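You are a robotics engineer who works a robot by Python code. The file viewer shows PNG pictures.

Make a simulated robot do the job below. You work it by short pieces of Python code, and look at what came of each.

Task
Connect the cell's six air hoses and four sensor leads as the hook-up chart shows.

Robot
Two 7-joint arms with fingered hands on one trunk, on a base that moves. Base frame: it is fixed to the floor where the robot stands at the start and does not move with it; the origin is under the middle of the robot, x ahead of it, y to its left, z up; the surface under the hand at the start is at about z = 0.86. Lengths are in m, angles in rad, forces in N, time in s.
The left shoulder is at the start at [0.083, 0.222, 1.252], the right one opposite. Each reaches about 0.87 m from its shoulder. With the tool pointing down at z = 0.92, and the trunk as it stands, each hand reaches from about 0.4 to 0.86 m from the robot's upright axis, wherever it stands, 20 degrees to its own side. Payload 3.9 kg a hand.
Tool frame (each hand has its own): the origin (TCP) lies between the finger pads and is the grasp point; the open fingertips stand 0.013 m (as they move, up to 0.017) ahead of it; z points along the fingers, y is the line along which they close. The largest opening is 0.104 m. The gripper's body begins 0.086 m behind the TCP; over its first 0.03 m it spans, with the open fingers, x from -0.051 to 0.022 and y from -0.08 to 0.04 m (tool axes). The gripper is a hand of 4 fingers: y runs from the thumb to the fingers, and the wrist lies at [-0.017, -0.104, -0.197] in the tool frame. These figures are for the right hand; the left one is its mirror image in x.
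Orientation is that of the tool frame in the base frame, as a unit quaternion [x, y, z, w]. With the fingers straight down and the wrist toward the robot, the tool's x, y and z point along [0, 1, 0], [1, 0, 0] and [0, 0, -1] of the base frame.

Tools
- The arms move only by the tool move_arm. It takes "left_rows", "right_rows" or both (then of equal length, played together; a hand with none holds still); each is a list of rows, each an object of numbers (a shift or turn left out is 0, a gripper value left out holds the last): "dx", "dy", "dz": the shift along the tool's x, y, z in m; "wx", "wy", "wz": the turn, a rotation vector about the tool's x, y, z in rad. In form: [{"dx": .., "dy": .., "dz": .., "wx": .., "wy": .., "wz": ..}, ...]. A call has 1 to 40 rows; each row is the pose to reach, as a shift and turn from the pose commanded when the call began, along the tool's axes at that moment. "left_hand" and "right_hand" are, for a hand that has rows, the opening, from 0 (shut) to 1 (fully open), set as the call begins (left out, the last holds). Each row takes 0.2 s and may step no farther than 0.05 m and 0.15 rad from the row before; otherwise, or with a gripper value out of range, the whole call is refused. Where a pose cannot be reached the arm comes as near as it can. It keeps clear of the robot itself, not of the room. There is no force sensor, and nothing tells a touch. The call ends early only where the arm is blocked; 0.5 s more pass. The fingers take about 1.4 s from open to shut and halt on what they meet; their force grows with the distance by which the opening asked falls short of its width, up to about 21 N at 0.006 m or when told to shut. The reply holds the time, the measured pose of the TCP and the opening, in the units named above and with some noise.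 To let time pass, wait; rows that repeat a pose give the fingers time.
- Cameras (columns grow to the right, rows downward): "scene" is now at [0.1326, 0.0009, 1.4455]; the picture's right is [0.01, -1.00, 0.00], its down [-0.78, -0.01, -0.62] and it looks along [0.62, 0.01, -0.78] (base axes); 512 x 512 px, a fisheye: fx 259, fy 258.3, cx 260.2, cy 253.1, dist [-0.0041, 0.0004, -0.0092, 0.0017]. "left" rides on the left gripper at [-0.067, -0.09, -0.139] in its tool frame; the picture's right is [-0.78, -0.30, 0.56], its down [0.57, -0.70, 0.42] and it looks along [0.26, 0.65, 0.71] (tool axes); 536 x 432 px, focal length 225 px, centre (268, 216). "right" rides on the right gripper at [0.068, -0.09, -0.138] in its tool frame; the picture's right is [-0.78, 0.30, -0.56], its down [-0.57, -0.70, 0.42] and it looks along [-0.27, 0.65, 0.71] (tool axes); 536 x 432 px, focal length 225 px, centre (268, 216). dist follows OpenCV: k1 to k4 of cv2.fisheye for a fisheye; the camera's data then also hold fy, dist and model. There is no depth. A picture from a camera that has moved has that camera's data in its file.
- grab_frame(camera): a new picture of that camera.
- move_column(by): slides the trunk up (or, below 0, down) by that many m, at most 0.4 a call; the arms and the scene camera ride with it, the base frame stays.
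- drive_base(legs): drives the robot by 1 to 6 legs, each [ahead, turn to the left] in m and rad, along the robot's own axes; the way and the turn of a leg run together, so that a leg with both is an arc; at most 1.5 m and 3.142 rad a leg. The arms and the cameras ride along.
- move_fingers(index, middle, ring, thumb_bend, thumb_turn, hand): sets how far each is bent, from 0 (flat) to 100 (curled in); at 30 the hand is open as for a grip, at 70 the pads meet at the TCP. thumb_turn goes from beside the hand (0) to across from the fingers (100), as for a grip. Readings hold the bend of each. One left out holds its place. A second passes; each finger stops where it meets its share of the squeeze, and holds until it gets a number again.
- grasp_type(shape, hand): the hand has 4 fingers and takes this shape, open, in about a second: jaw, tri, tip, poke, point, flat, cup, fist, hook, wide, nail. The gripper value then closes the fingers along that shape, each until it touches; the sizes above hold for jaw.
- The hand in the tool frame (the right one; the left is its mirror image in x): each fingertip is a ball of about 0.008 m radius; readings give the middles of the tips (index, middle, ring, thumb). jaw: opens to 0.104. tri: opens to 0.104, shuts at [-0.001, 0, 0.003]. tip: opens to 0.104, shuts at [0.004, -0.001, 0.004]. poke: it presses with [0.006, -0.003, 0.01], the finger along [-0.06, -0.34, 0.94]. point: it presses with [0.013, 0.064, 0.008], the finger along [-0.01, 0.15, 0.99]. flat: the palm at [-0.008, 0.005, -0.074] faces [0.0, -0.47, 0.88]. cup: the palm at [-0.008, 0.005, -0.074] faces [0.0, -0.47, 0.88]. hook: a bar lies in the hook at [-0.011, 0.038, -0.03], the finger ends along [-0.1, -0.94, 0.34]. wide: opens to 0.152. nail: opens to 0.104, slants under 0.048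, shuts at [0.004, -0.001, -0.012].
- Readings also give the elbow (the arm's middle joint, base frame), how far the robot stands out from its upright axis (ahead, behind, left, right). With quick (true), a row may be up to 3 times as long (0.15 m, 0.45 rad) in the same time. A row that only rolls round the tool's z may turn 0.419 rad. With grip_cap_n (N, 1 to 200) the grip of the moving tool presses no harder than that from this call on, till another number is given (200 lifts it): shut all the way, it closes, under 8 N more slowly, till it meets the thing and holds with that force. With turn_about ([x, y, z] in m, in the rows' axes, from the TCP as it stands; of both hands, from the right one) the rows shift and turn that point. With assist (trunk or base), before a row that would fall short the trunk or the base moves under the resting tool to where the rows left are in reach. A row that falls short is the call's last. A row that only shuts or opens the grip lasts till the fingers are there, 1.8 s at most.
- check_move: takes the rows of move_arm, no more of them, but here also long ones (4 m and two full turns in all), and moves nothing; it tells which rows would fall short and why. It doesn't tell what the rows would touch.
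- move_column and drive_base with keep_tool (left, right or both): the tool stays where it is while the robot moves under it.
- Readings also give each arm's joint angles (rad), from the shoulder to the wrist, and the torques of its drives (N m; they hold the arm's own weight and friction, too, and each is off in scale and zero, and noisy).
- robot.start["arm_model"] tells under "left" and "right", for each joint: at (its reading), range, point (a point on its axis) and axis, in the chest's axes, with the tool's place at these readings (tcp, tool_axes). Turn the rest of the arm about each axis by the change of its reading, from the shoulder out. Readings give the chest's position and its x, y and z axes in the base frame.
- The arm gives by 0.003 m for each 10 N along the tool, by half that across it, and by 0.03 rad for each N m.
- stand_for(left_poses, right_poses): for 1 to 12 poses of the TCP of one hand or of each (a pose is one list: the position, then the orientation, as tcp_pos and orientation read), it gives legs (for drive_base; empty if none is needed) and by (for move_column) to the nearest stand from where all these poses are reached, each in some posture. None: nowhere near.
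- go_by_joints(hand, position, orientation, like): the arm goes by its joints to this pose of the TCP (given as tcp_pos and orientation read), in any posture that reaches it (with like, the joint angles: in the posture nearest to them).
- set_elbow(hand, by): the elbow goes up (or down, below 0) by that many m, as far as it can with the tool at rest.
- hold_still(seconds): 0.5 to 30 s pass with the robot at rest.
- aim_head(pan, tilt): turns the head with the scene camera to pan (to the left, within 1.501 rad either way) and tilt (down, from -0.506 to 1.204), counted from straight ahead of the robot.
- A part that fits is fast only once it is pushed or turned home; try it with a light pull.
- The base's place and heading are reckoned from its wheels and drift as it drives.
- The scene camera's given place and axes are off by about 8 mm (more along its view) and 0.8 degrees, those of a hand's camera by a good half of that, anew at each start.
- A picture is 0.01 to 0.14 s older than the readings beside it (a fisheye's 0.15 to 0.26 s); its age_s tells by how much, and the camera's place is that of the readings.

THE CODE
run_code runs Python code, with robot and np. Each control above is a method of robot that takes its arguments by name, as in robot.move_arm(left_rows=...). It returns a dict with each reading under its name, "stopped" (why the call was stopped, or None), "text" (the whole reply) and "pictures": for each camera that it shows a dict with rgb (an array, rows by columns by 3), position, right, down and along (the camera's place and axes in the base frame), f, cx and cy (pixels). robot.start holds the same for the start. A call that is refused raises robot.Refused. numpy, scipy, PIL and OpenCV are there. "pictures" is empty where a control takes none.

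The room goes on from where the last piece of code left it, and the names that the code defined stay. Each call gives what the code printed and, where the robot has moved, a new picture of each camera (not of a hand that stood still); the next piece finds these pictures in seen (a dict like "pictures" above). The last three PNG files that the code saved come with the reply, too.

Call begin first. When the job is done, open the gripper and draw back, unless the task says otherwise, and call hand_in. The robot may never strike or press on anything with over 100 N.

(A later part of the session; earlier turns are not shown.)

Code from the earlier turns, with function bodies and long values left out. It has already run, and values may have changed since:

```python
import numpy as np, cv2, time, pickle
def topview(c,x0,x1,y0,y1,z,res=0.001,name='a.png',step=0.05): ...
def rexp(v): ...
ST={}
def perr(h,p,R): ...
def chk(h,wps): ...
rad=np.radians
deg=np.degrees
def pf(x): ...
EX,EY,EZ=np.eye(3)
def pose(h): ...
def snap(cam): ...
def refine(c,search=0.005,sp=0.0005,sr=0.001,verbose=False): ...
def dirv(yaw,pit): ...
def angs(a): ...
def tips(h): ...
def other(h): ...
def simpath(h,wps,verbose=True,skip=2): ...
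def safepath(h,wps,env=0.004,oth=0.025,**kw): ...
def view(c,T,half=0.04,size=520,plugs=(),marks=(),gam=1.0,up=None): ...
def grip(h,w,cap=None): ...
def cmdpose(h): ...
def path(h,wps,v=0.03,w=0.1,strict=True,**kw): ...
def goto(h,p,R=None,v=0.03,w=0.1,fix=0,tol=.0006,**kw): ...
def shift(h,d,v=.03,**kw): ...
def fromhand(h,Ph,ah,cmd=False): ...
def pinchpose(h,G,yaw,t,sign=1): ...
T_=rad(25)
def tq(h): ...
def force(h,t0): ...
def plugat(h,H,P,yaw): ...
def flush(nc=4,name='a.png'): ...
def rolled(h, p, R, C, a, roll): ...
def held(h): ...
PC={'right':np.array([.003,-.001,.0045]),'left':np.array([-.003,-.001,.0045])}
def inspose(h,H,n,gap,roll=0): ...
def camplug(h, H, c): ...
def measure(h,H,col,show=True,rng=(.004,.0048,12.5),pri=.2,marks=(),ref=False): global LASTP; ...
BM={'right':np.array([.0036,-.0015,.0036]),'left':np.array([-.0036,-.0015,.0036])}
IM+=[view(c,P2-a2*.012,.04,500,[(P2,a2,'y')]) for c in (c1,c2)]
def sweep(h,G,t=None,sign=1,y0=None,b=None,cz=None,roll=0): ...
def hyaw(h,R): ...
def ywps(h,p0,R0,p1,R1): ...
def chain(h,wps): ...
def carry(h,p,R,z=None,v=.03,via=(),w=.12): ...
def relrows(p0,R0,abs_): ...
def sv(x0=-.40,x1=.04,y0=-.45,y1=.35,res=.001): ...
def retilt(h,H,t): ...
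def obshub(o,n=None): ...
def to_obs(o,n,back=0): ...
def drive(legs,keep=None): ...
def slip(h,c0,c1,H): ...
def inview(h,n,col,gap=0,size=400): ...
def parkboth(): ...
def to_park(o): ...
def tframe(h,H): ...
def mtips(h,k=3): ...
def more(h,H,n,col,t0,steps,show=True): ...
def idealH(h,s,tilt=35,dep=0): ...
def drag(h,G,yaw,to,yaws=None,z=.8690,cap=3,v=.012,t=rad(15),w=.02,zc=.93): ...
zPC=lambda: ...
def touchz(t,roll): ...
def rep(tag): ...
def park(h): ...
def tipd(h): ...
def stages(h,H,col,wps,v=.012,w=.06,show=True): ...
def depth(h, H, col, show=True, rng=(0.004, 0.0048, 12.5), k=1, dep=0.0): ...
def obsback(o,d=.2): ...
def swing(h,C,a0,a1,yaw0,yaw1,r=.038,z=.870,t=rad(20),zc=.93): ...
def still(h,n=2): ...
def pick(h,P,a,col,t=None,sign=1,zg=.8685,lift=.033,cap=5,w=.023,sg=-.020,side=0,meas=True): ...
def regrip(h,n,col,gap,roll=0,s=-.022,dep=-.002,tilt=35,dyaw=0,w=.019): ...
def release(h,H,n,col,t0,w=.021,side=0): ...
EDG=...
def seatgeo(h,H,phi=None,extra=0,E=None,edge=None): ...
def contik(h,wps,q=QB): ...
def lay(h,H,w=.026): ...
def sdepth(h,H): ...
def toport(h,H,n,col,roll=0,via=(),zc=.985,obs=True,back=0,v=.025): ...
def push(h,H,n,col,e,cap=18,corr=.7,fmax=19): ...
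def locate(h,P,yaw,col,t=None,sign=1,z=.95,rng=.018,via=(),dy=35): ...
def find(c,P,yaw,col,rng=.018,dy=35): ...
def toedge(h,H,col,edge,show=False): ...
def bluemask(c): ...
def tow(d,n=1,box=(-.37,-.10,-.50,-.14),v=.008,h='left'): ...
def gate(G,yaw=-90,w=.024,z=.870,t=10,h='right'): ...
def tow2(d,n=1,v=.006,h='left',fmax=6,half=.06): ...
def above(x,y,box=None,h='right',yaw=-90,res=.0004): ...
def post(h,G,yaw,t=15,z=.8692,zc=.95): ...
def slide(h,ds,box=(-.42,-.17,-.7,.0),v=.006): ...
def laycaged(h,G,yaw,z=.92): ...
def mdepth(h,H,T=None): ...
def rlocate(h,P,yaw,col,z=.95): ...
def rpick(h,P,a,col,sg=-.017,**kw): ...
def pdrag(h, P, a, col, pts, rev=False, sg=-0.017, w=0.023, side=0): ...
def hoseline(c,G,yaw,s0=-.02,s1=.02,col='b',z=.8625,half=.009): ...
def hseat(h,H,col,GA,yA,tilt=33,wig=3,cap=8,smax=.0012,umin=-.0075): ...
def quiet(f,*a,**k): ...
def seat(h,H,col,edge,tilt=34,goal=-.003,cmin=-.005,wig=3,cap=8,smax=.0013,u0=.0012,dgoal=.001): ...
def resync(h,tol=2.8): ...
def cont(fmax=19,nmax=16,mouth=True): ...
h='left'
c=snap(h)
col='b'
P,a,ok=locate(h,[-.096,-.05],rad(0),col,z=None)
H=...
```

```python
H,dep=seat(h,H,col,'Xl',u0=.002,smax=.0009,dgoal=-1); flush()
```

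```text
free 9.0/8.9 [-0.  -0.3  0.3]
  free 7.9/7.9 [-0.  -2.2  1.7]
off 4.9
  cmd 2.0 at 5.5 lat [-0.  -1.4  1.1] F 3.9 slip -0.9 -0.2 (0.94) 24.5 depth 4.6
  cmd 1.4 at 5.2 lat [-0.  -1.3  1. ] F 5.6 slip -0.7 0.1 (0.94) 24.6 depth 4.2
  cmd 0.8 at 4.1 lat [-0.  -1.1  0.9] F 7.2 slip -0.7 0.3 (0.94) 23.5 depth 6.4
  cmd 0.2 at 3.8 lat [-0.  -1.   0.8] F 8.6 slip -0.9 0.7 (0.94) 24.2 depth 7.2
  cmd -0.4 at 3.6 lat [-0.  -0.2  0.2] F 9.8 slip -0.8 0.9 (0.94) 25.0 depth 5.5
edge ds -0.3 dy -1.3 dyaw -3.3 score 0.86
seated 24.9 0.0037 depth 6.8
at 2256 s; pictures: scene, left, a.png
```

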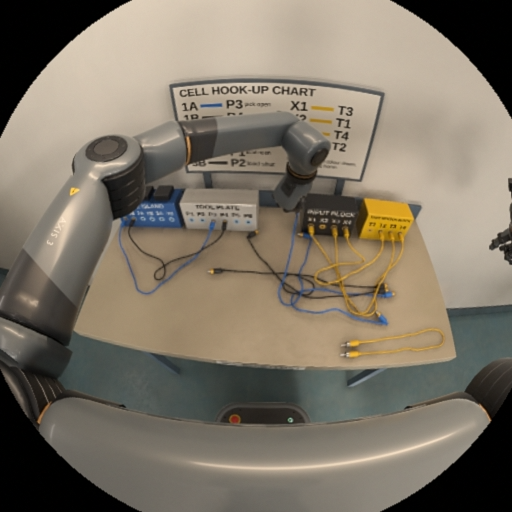

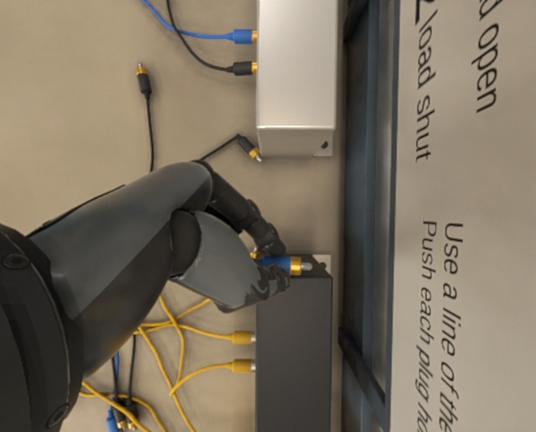

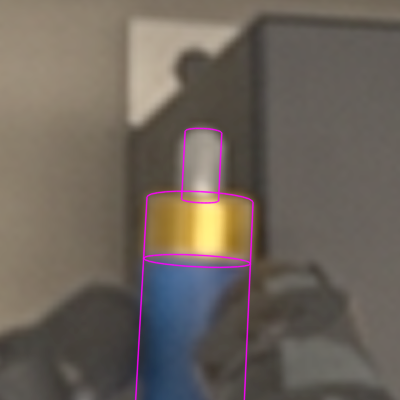

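```python
def seat(h,H,col,edge,tilt=34,goal=-.0025,cmin=-.005,wig=4.5,cap=8,smax=.0010,u0=.0012,nmax=14):
    if tilt: H=retilt(h,H,rad(tilt))
    p,R,d,off,H2=seatgeo(h,H,edge=edge); n=R@tframe(h,H)[0]; E=np.array(EDG[edge][0]); ax=dirv(rad(EDG[edge][1]),0)
    safepath(h,[(p+d*.022,R)]); assert held(h); resync(h,3.5)
    c=refine(snap(h)); Pc=camplug(h,H,c)[0]; p=p-np.clip(Pc-fromhand(h,*H)[0],-.002,.002)
    def wg(u,bias):
        pc=p+bias+d*u; C=pc+R@BM[h]; W=[rexp(n*rad(w)) for w in (wig,-wig,0)]
        path(h,[(pc,R)]+[(C+Qw@(pc-C),Qw@R) for Qw in W],v=.001,w=.06)
        e=perr(h,p,R)[0]; return -e@d,e-d*(e@d)-ax*(e@ax)
    u=max(off,.002)+.004; goto(h,p+d*u,R,v=.006); bias=np.zeros(3)
    for k in range(2):
        rem,lat=wg(u,bias); bias=bias+.5*lat-.3*d*(rem-u); print('  free %.1f/%.1f'%(rem*1000,u*1000),(lat*1000).round(1)); u-=.001
    t0=tq(h); c0=snap(h); u=min(u-.001,u0); goto(h,p+bias+d*u,R,v=.0015); grip(h,0,cap=1.5); print('off %.1f'%(off*1000)); Fm=0; rp=None; rep_=False
    for it in range(nmax):
        rem,lat=wg(u,bias); c=snap(h); s=slip(h,c0,c,H); F=force(h,t0); Fd=max(-F@d,0); sl=s[1]*(1 if h=='left' else -1)-.00012*Fd
        Hm=quiet(measure,h,H2,col,show=False); dep,Hm=mdepth(h,Hm,np.mean(tips(h),0))
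        print('  cmd %.1f at %.1f'%(u*1000,rem*1000),'lat',(lat*1000).round(1),'F %.1f'%Fd,'slip %.1f %.1f net %.1f (%.2f)'%(s[0]*1000,s[1]*1000,sl*1000,s[2]),tipd(h),'depth %.1f'%(dep*1000))
        if rem<goal or (sl>smax and rem<.0015) or abs(s[1])>.0035 or u<=cmin+1e-5 or np.linalg.norm(F)>15: break
        rep_=Fd>7 and not rep_
        if not rep_: u=max(u-.0006,cmin)
        bias=bias+.2*lat
    shift(h,d*max(rem-u-.0005,0),v=.002); grip(h,0,cap=cap); shift(h,d*.02,v=.006)
    Hm=measure(h,H2,col); dep,Hd=mdepth(h,Hm); print('seated',tipd(h),ST[h+'_gripper_width'],'depth %.1f'%(dep*1000))
    return ((Hm[0]+Hd[0])/2,Hm[1]),dep
H=(H[0]-tframe(h,H)[1]*.001,H[1])
H,dep=seat(h,H,col,'Xl',u0=.0005); flush()
```

```text
resync [-2.  -2.   2.1]
  free 9.8/10.3 [-0.   0.9 -0.7]
  free 9.9/9.3 [-0.   0.5 -0.4]
off 6.3
  cmd 0.5 at 3.1 lat [-0.   1.3 -1.1] F 5.3 slip -0.6 -0.1 net -0.7 (0.99) 24.3 depth 4.7
  cmd -0.1 at 2.2 lat [-0.   0.8 -0.6] F 3.9 slip -1.1 -0.5 net -1.0 (0.99) 25.5 depth 5.2
  cmd -0.7 at 1.8 lat [-0.   1.1 -0.8] F 5.2 slip -1.1 -0.2 net -0.8 (0.99) 26.0 depth 4.9
  cmd -1.3 at 1.5 lat [-0.   0.9 -0.7] F 4.0 slip -1.4 -0.3 net -0.7 (0.98) 27.1 depth 4.4
  cmd -1.9 at 0.1 lat [-0.   1.6 -1.3] F 4.3 slip -1.2 -0.1 net -0.6 (0.99) 28.1 depth 3.9
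  cmd -2.5 at 0.0 lat [-0.   0.8 -0.7] F 3.2 slip -1.1 0.4 net 0.1 (0.98) 26.7 depth 3.2
  cmd -3.1 at -2.3 lat [ 0.   0.1 -0.1] F 2.9 slip -1.4 1.0 net 0.6 (0.97) 26.7 depth 1.7
  cmd -3.7 at -3.8 lat [ 0.  -0.5  0.4] F 0.1 slip -1.4 5.0 net 5.0 (0.00) 24.8 depth -3.4
edge ds 0.7 dy 2.1 dyaw 0.8 score 0.82
seated 19.8 0.0058 depth -5.0
at 2284 s; pictures: scene, left, a.png
```

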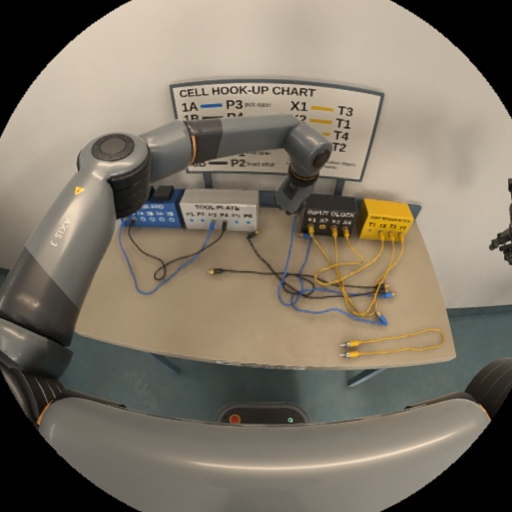

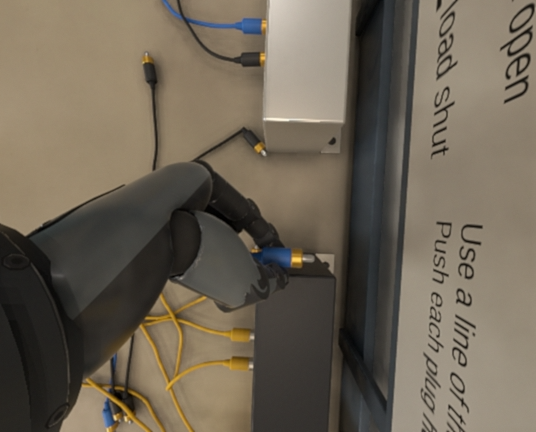

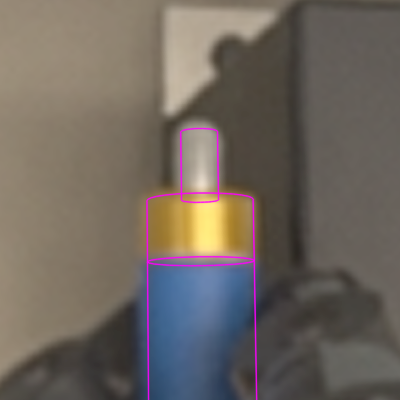

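```python
def seat(h,H,col,edge,tilt=34,goal=-.0012,cmin=-.005,wig=4.5,cap=8,smax=.0003,u0=.001,nmax=14,dgoal=.0034):
    if tilt: H=retilt(h,H,rad(tilt))
    p,R,d,off,H2=seatgeo(h,H,edge=edge); n=R@tframe(h,H)[0]; E=np.array(EDG[edge][0]); ax=dirv(rad(EDG[edge][1]),0)
    safepath(h,[(p+d*.022,R)]); assert held(h); resync(h,4.5)
    c=refine(snap(h)); Pc=camplug(h,H,c)[0]; p=p-np.clip(Pc-fromhand(h,*H)[0],-.002,.002)
    def wg(u,bias):
        pc=p+bias+d*u; C=pc+R@BM[h]; W=[rexp(n*rad(w)) for w in (wig,-wig,0)]
        path(h,[(pc,R)]+[(C+Qw@(pc-C),Qw@R) for Qw in W],v=.001,w=.06)
        e=perr(h,p,R)[0]; return -e@d,e-d*(e@d)-ax*(e@ax)
    u=max(off,.002)+.004; goto(h,p+d*u,R,v=.006); bias=np.zeros(3)
    for k in range(2):
        rem,lat=wg(u,bias); bias=bias+.5*lat-.3*d*(rem-u); print('  free %.1f/%.1f'%(rem*1000,u*1000),(lat*1000).round(1)); u-=.001
    t0=tq(h); c0=snap(h); u=min(u-.001,u0); goto(h,p+bias+d*u,R,v=.0015); grip(h,0,cap=1.5); print('off %.1f'%(off*1000)); rep_=False
    for it in range(nmax):
        rem,lat=wg(u,bias); c=snap(h); s=slip(h,c0,c,H); F=force(h,t0); Fd=max(-F@d,0); sl=s[1]*(1 if h=='left' else -1)-.00012*Fd
        Hm=quiet(measure,h,H2,col,show=False); dep,Hm=mdepth(h,Hm,np.mean(tips(h),0)); td=tipd(h)
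        print('  cmd %.1f at %.1f'%(u*1000,rem*1000),'lat',(lat*1000).round(1),'F %.1f'%Fd,'slip %.1f %.1f net %.1f (%.2f)'%(s[0]*1000,s[1]*1000,sl*1000,s[2]),td,'depth %.1f'%(dep*1000))
        if rem<goal or (rem<.0008 and (sl>smax or (dep<dgoal and td>26))) or sl>.0014 or abs(s[1])>.0035 or u<=cmin+1e-5 or np.linalg.norm(F)>15: break
        rep_=Fd>7 and not rep_
        if not rep_: u=max(u-(.0006 if rem>.001 else .0004),cmin)
        bias=bias+.2*lat
    shift(h,d*max(rem-u-.0005,0),v=.002); grip(h,0,cap=cap); shift(h,d*.02,v=.006)
    Hm=measure(h,H2,col); dep,Hd=mdepth(h,Hm); print('seated',tipd(h),ST[h+'_gripper_width'],'depth %.1f'%(dep*1000))
    return (Hm[0]+.3*(Hd[0]-Hm[0]),Hm[1]),dep
grip(h,0,cap=12); print(tipd(h))
p0,R0=cmdpose(h)
carry(h,*pinchpose(h,[-.22,.02,.95],rad(50),T_),via=[(p0+[-.08,.02,.01],R0),pinchpose(h,[-.15,-.10,.99],rad(20),T_)],v=.02); print(tipd(h))
c=above(-.19,-.24,box=(-.33,-.10,-.42,-.10)); flush()
```

```text
18.5
18.0
sim right: env 0.106 other -0.032 jmar 0.16 err 0.0000 [ 1.56  0.72 -1.77  1.5  -0.82  1.41  1.28]
every row is in reach
Traceback (most recent call last):
  File "code303", line 28, in <module>
    c=above(-.19,-.24,box=(-.33,-.10,-.42,-.10)); flush()
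  File "code242", line 4, in above
    carry(h,*pinchpose(h,[x-.055,y+.03,.95],rad(yaw),rad(10)),z=.95,v=.04); still(h)
    ~~~~~^^^^^^^^^^^^^^^^^^^^^^^^^^^^^^^^^^^^^^^^^^^^^^^^^^^^^^^^^^^^^^^^^
  File "code108", line 23, in carry
    return safepath(h,chain(h,wps),v=v,w=w)
  File "code30", line 11, in safepath
    simpath(h,wps); print(t); raise Stop('path refused')
                              ^^^^^^^^^^^^^^^^^^^^^^^^^^
Stop: path refused
at 2290 s; pictures: scene, left
```

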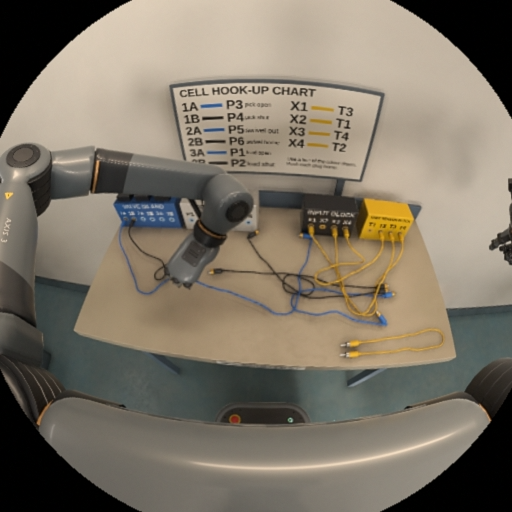

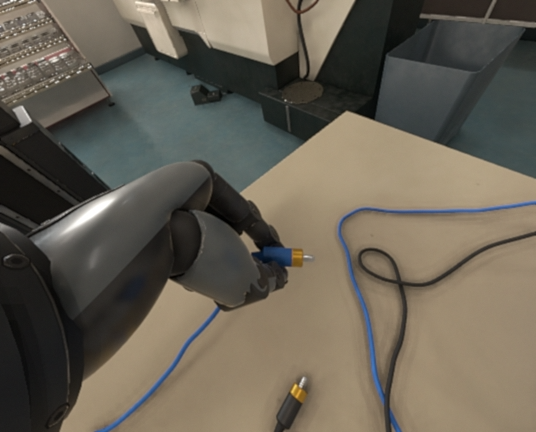

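```python
o='right'
carry(o,*pinchpose(o,[-.15,-.23,.96],rad(-165),rad(15)),z=1.0,v=.04); still(o)
c=snap(o); IM.append(np.array(topview(c,-.33,-.10,-.42,-.10,.864,.0003,None,step=.02))); flush()
```

```text
at 2300 s; pictures: scene, right, a.png
```

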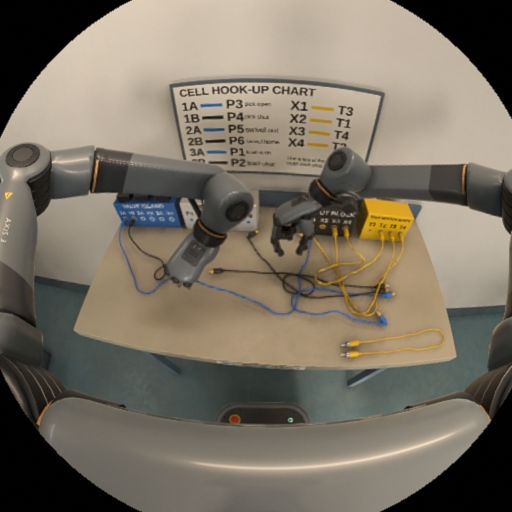

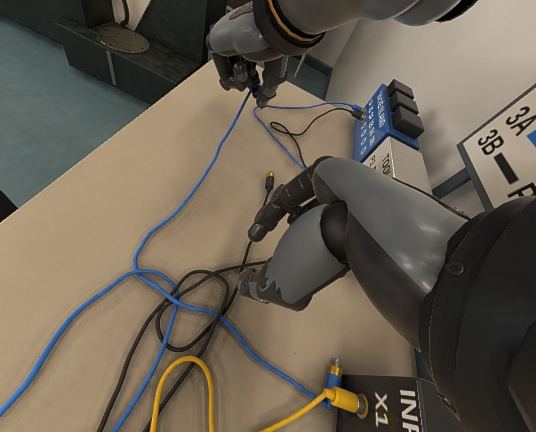

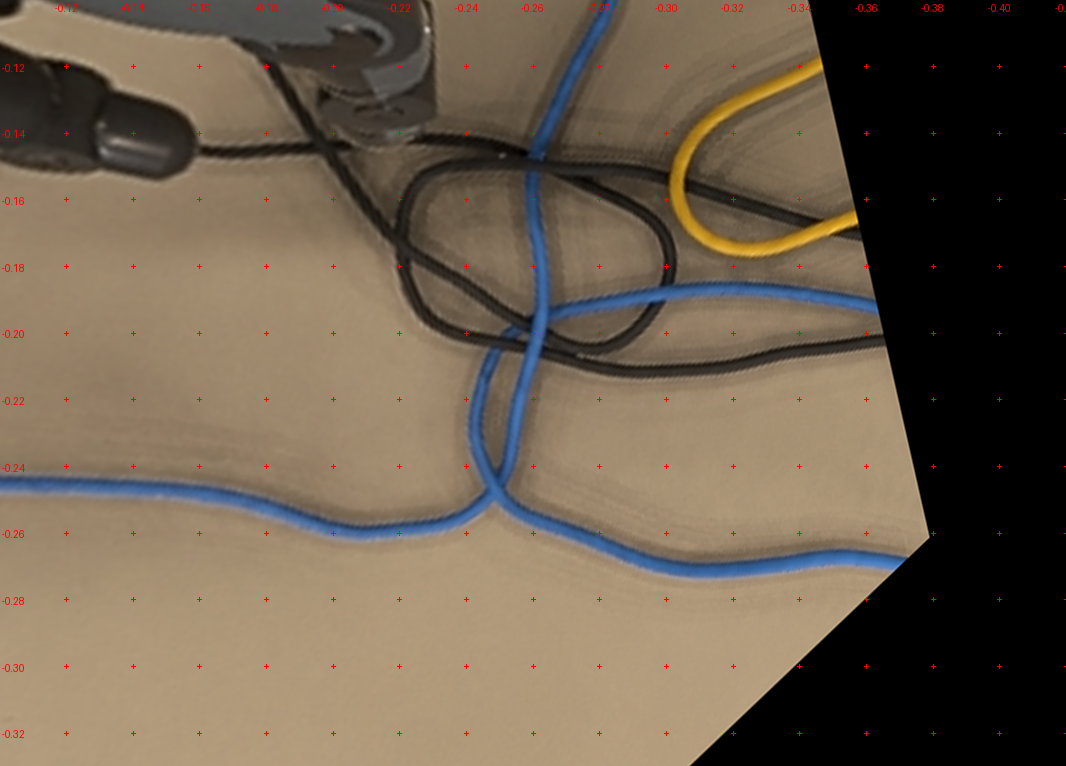

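```python
gate([-.169,-.261],yaw=-188,w=.024)
def tow3(d,n=1,v=.008,h='left',fmax=5,box=(-.38,-.02,-.52,-.06)):
    t0=tq(h); o=other(h)
    for k in range(n):
        p0,R0=cmdpose(h); safepath(h,[(p0+d,R0)],v=v); F=force(h,t0); print(cmdpose(h)[0],tipd(h),F)
        po,Ro=pose(o); IM.append(view(snap(o),po+Ro@PC[o],.11,500))
        if np.linalg.norm(F)>fmax: break
safepath(h,chain(h,[pinchpose(h,[-.30,.03,.93],rad(80),T_)]),v=.012)
tow3([-.008,.035,0],2); flush(3)
```

```text
gate [-0.4 -0.4  0.4] [[-0.1642 -0.2422  0.8702]
 [-0.1732 -0.2806  0.8714]]
[-0.3086  0.0603  0.9328] 16.2 [-0.4  0.3  0.2]
[-0.3166  0.0953  0.9328] 16.2 [-1.3  0.7 -1. ]
at 2313 s; pictures: scene, right, left, a.png
```

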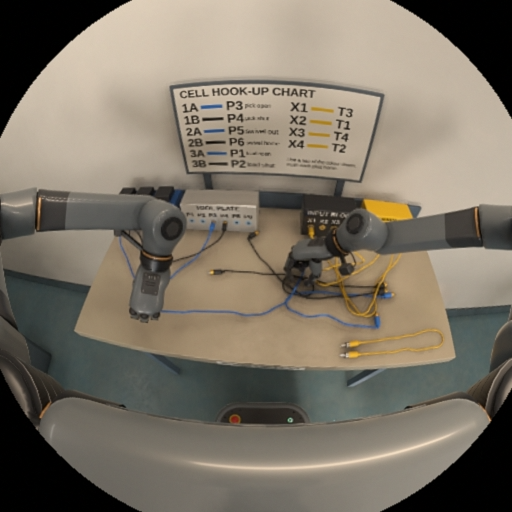

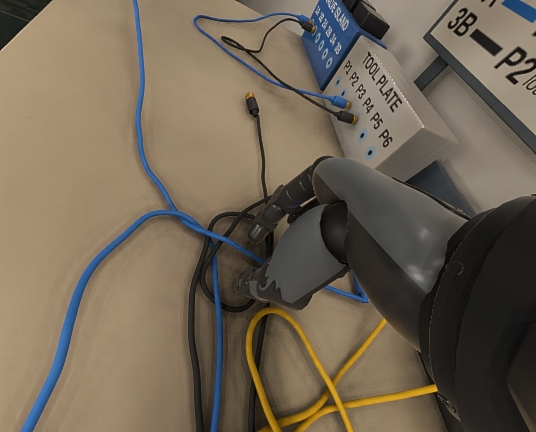

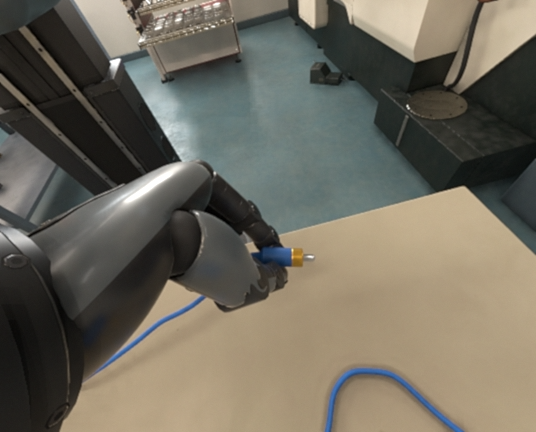

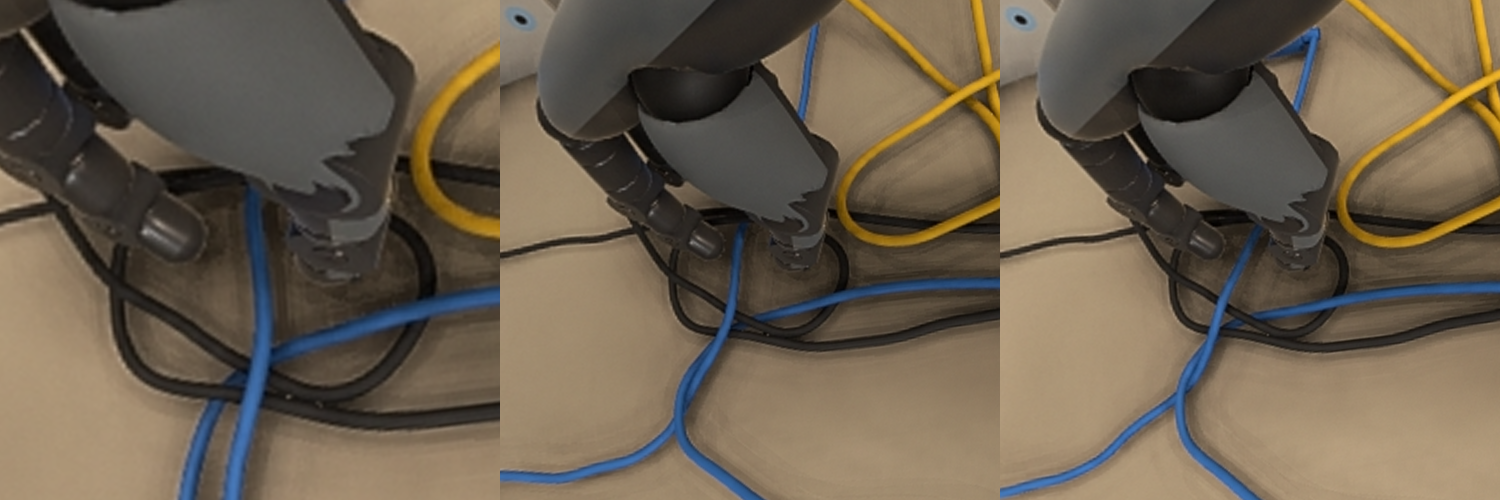

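```python
tow3([-.003,.03,0],3); flush(3)
```

```text
[-0.3196  0.1253  0.9328] 16.2 [ 0.3  0.3 -0.4]
[-0.3226  0.1553  0.9328] 16.2 [0.7 0.4 0. ]
[-0.3256  0.1853  0.9328] 16.9 [ 0.1  1.  -1.4]
at 2321 s; pictures: scene, left, a.png
```

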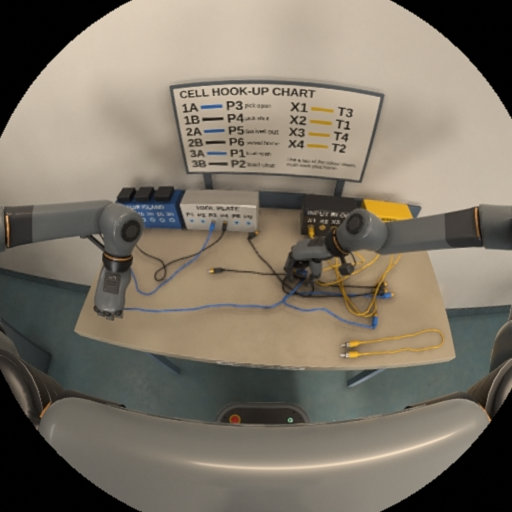

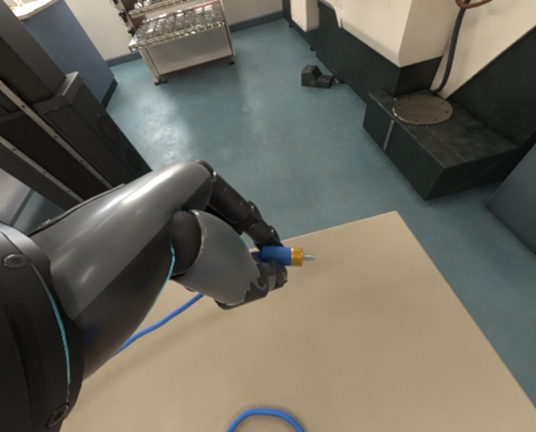

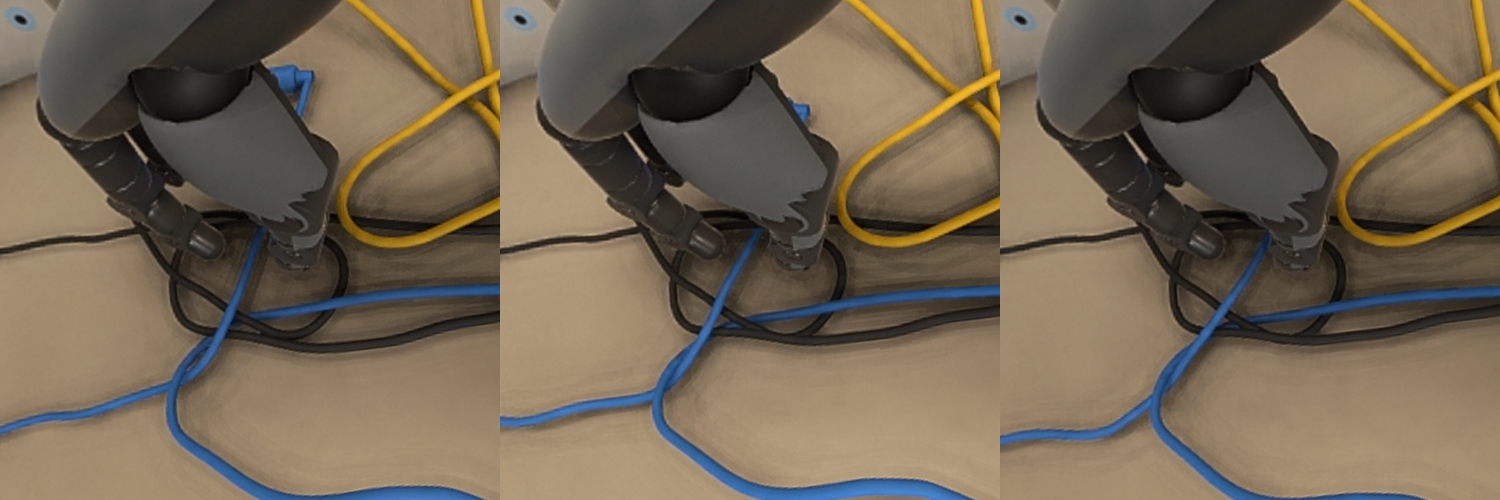

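```python
tow3([0,.02,0.002],3); flush(3)
```

```text
[-0.3256  0.2053  0.9348] 16.9 [0.7 0.2 0.5]
[-0.3256  0.2253  0.9368] 15.3 [ 0.5  0.6 -0.3]
[-0.3256  0.2453  0.9388] 13.5 [ 0.2  0.1 -0.3]
at 2325 s; pictures: scene, left, a.png
```

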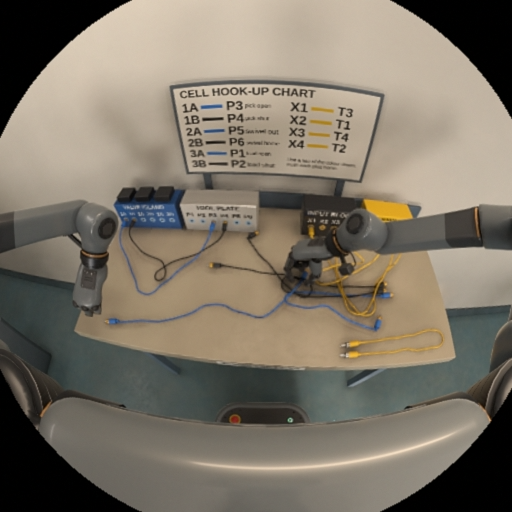

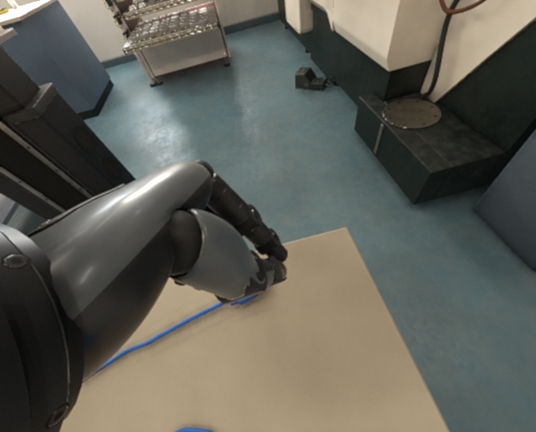

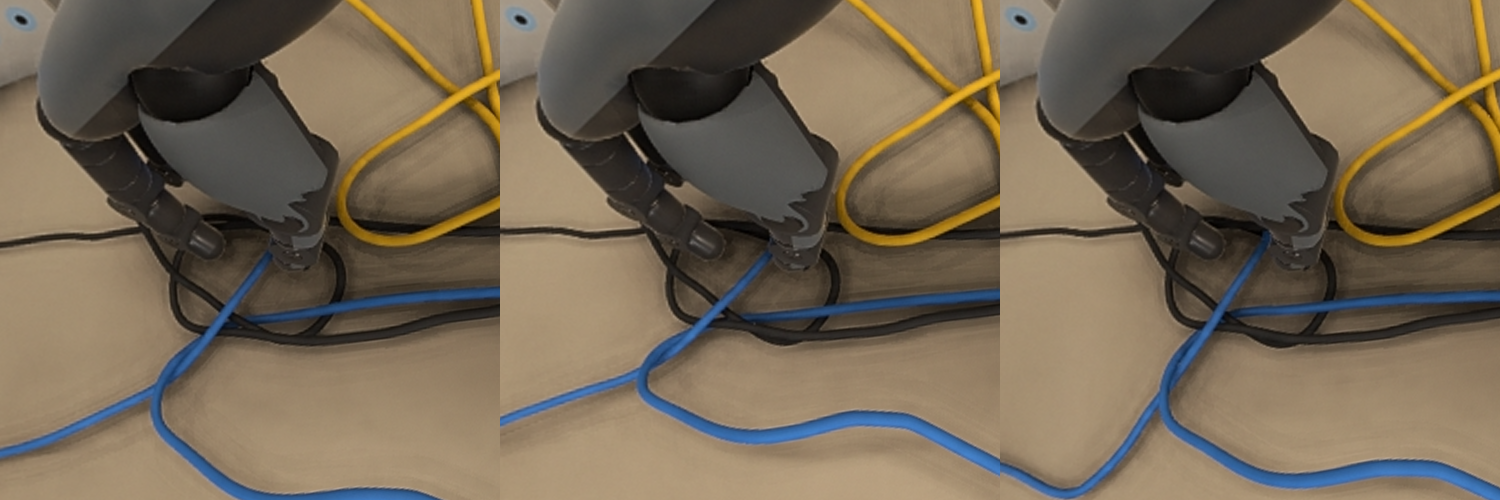

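```python
shift(o,[0,0,.06],v=.012)
carry(o,*pinchpose(o,[-.09,-.23,.96],rad(-165),rad(15)),z=.96,v=.04); still(o)
c=snap(o); IM.append(np.array(topview(c,-.30,-.07,-.38,-.12,.866,.0003,None,step=.02))); flush()
```

```text
at 2332 s; pictures: scene, right, a.png
```

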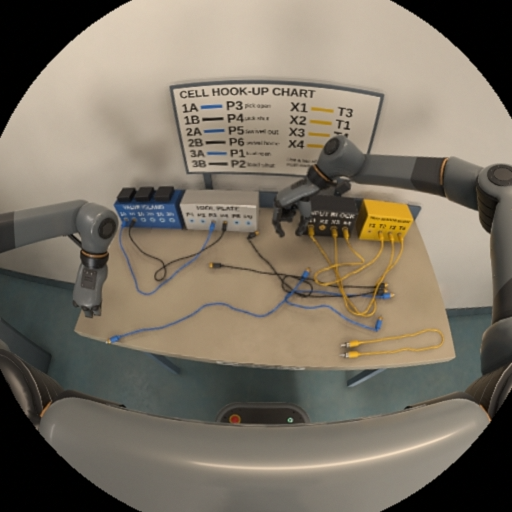

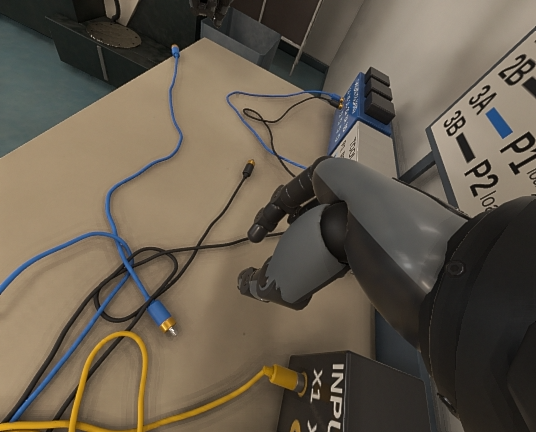

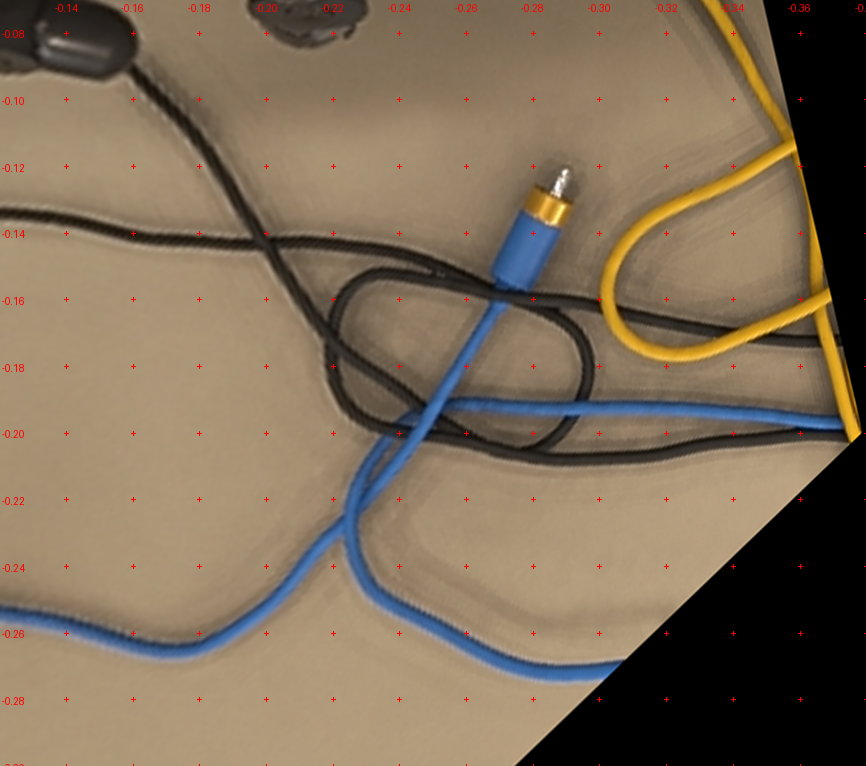

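```python
sv(-.42,-.15,-.1,.34,.0007)
P,a,ok=locate(h,[-.362,.21],rad(100),col,z=None); print(ok); flush()
```

```text
located [-0.3802  0.2042] yaw 90.0 coarse 0.264 fit 0.263 moved 0.6 mm
False
at 2337 s; pictures: scene, left, a.png
```

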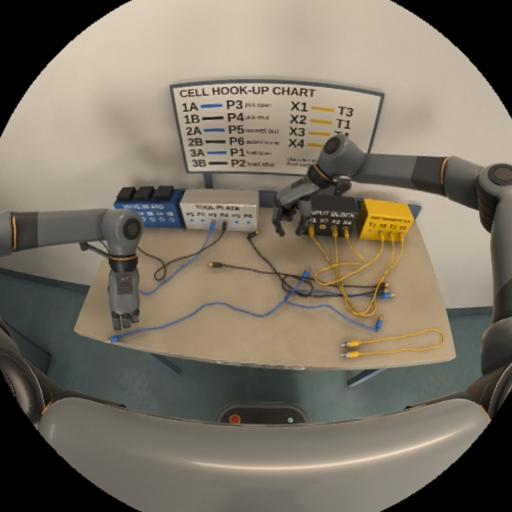

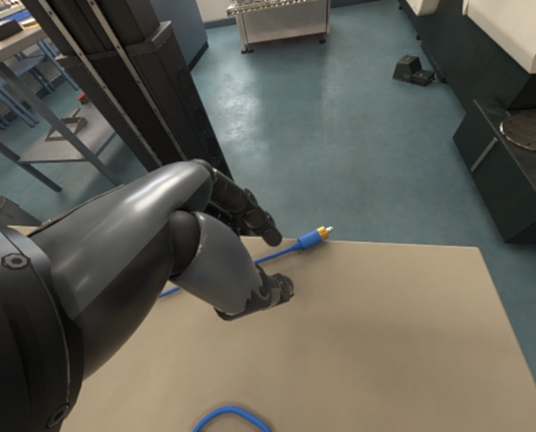

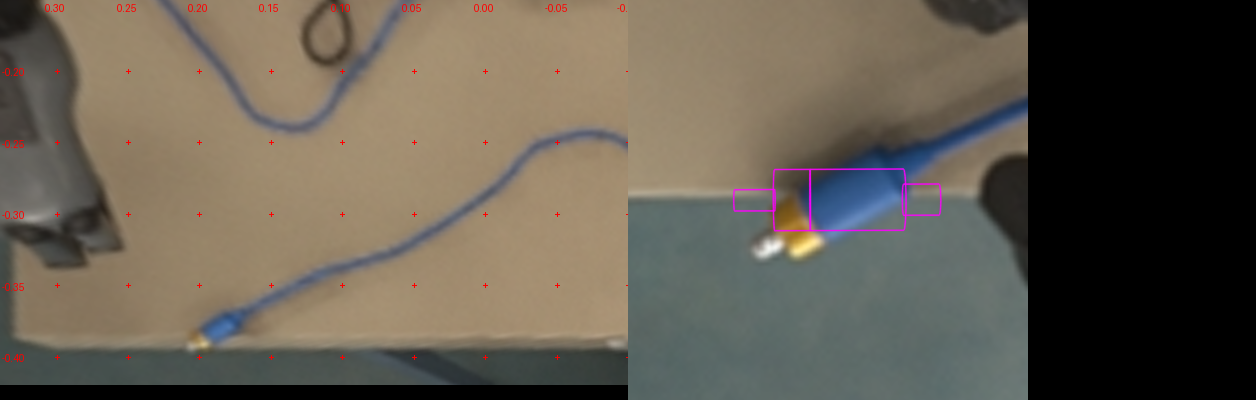

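```python
P,a,ok=locate(h,[-.388,.202],rad(118),col,z=None); print(ok)
G=P-.021*a; p,R=pinchpose(h,G,angs(a)[0],T_); p2,R2=rolled(h,p,R,G,a,rad(22))
print([np.round(p2+R2@f,4) for f in tips(h)]); flush()
```

```text
located [-0.3888  0.2019] yaw 124.0 coarse 0.094 fit 0.119 moved 1.4 mm
True
[array([-0.3928,  0.1715,  0.8601]), array([-0.3636,  0.1967,  0.8759])]
at 2338 s; pictures: scene, left, a.png
```

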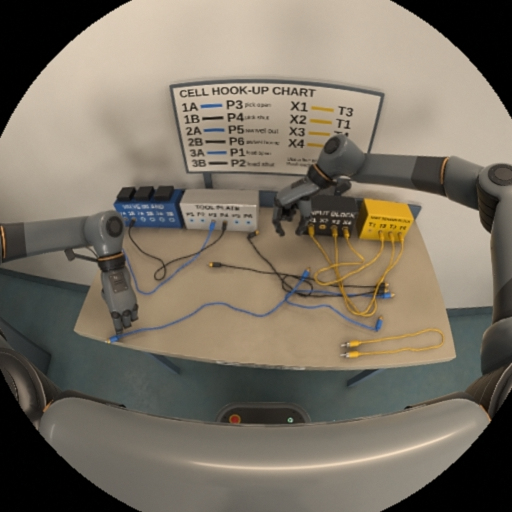

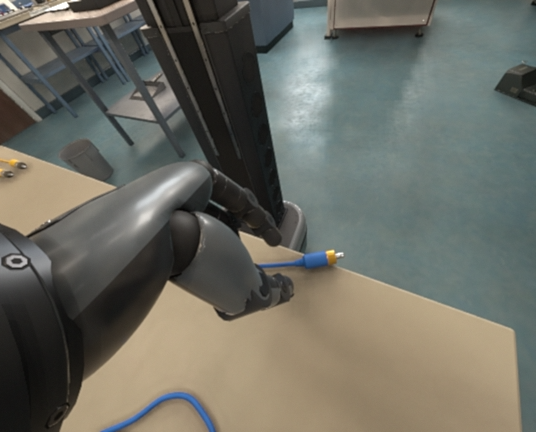

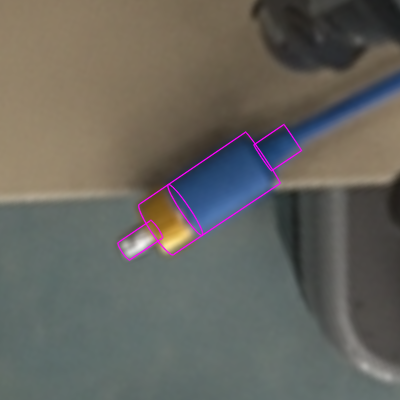

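```python
EDG['Fl']=([-0.3845,0.19,0.86],90,33)
Ht=idealH(h,-.02,34,.004); p,R,d,off,_=seatgeo(h,Ht,edge='Fl'); simpath(h,chain(h,[(p+d*.022,R),(p+d*.005,R)])); print(chk(h,chain(h,[(p+d*.022,R),(p+d*.005,R)]))[:200])
H=pick(h,P,a,col,lift=.012); flush()
```

```text
sim left: env 0.011 other 0.298 jmar 0.14 err 0.0000 [ 1.16  1.72 -1.8   2.32 -2.    1.24  1.46]
every row is in reach
left fingertips at the last pose, as now bent (base frame): [[0.28, 0.286, 0.859], [0.298, 0.252, 0.903], [0.312, 0.236, 0.904], [0.313, 0.298, 0.882]]
down [ 0.4  0.3 -0.5] [-0.9 -0.3 -4.3] closed 0.0051 25.2 -5.0 | 0.0048 25.2 -4.5 | 0.0048 25.2 -4.3 | 0.0054 24.9 0.1 | 0.0046 23.7 0.5 | up 0.0046 23.7
edge ds -0.3 dy 0.2 dyaw -2.9 score 0.77
off by height 4.5
at 2346 s; pictures: scene, left, a.png
```

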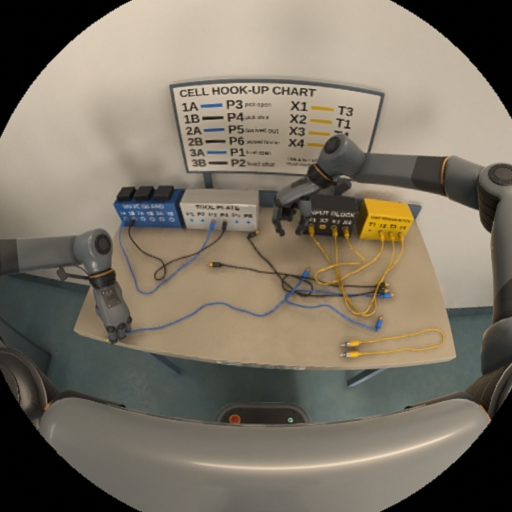

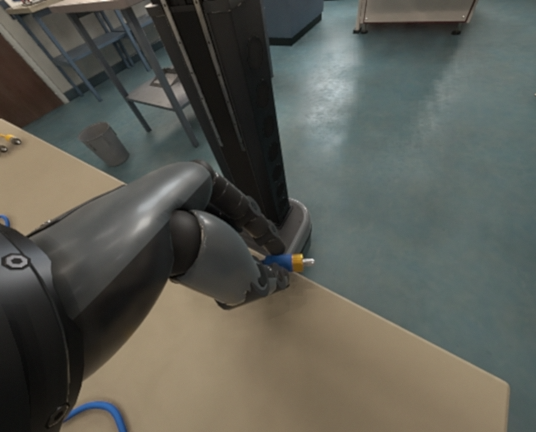

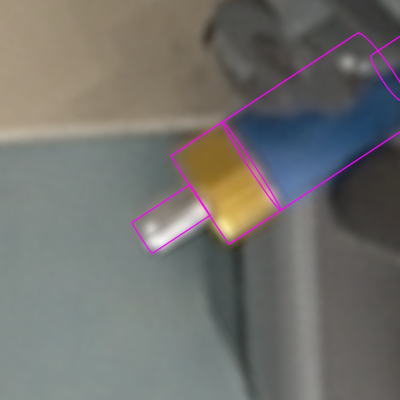

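```python
def toedge(h,H,col,edge,show=False):
    s=1 if h=='right' else -1; E,psi,phi=EDG[edge]; E=np.array(E)
    p,R,d,off,_=seatgeo(h,retilt(h,H,rad(34)),edge=edge); R0=rexp(EZ*rad(psi))@inspose(h,H,'X1',0)[1]; p0=cmdpose(h)[0]
    if edge=='Pf': W=[(np.r_[-.10,p[1],.95],R0),(np.r_[-.06,p[1],.99],R),(p+d*.022,R)]
    elif edge=='Ll': W=[(np.r_[p[0],E[1]-.02,.90],R0),(p+d*.022,R)]
    elif edge[0]=='F': W=[(np.r_[E[0]+.015,p[1],.893],R0),(p+d*.022,R)]
    else: W=([(np.r_[min(p0[0],-.065),E[1]-s*.06,E[2]-.01],R0)] if p0[2]<.95 else [])+[(p+[-.06,0,0]+d*.028,R),(p+d*.022,R)]
    stages(h,H,col,W,show=show)
    c=refine(snap(h),verbose=True); ax=dirv(rad(psi),0); IM.append(view(c,E+ax*.02,.035,400,[],[E+ax*k for k in (.02,.03)],gam=.8))
toedge(h,H,col,'Fl'); flush()
```

```text
at [-0.37   0.185  0.893] tips 23.7 0.0046 [0.26 0.48 0.88]
 at [-0.4    0.185  0.885] tips 23.7 0.0045 [ 0.23 -0.42  0.9 ]
no ports
at 2351 s; pictures: scene, left, a.png
```

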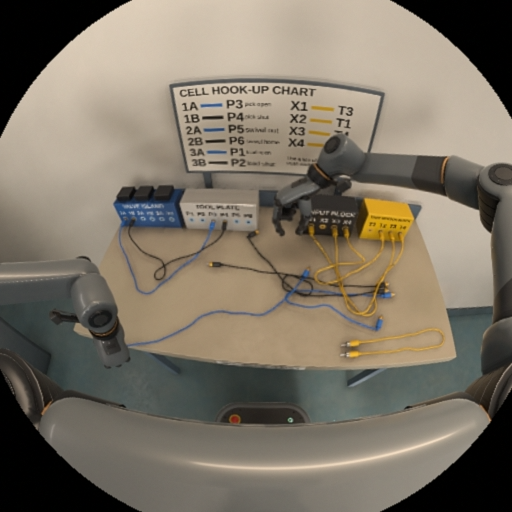

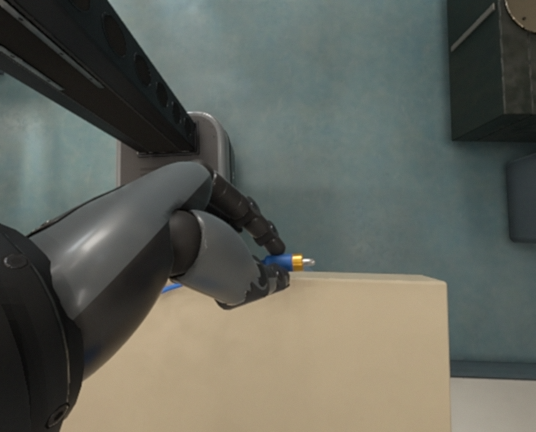

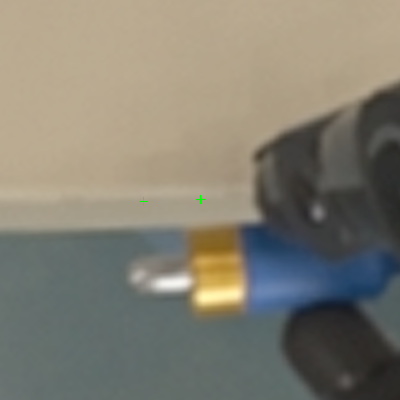

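```python
EDG['Fl']=([-0.3835,0.19,0.86],90,33)
H,dep=seat(h,H,col,'Fl',u0=.0016); flush()
```

```text
free 11.4/8.4 [0.1 0.  0.1]
  free 7.6/7.4 [0.6 0.  0.4]
off 4.4
  cmd 1.6 at 4.6 lat [2.6 0.  1.7] F 3.1 slip -0.6 0.7 net 0.4 (0.93) 25.4 depth 2.8
  cmd 1.0 at 2.0 lat [2.  0.  1.3] F 2.4 slip -0.7 1.4 net 1.1 (0.92) 26.9 depth 2.5
  cmd 0.4 at 2.4 lat [2.3 0.  1.5] F 3.3 slip -0.6 1.7 net 1.3 (0.91) 26.9 depth -0.4
  cmd -0.2 at 2.1 lat [0.8 0.  0.5] F 4.8 slip -1.2 2.2 net 1.6 (0.93) 26.9 depth 1.2
edge ds 0.3 dy 0.2 dyaw 3.1 score 0.74
seated 26.3 0.0046 depth 3.1
at 2370 s; pictures: scene, left, a.png
```

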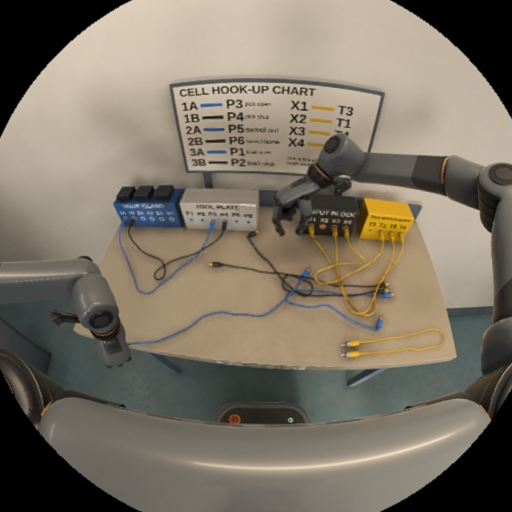

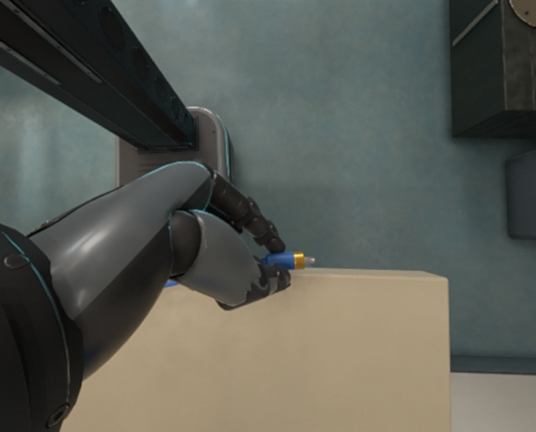

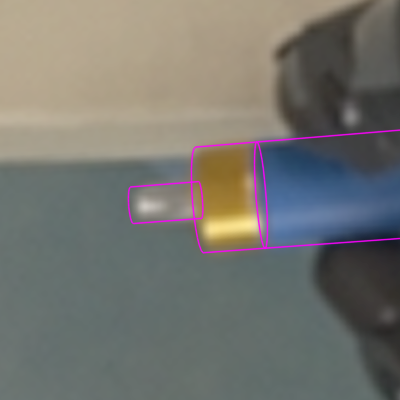

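```python
grip(h,0,cap=11); print(tipd(h))
p0,R0=cmdpose(h); safepath(h,chain(h,[(p0+[.01,0,.02],R0),plugat(h,H,[-.33,.21,.895],rad(100))]),v=.012,w=.08); print(tipd(h))
c=snap(o); g,yy=hoseline(c,[-.176,-.263],rad(153),-.008,.012,z=.871); print(g,deg(yy))
gate(g,yaw=-205,w=.026)
tow3([-.002,.02,0.001],3); flush(4)
```

```text
26.2
25.2
hose off -1.5 dyaw 3.8 n 10 rms 1.40
[-0.1753 -0.2617  0.871 ] 156.76927714831848
gate [-0.9 -0.7  0.1] [[-0.1664 -0.2433  0.8731]
 [-0.1872 -0.2797  0.8733]]
[-0.3277  0.2039  0.8981] 25.1 [ 0.2  0.1 -0.7]
[-0.3297  0.2239  0.8991] 25.1 [ 0.   0.9 -0. ]
[-0.3317  0.2439  0.9001] 25.1 [0.1 1.3 0.3]
at 2391 s; pictures: scene, right, left, a.png
```

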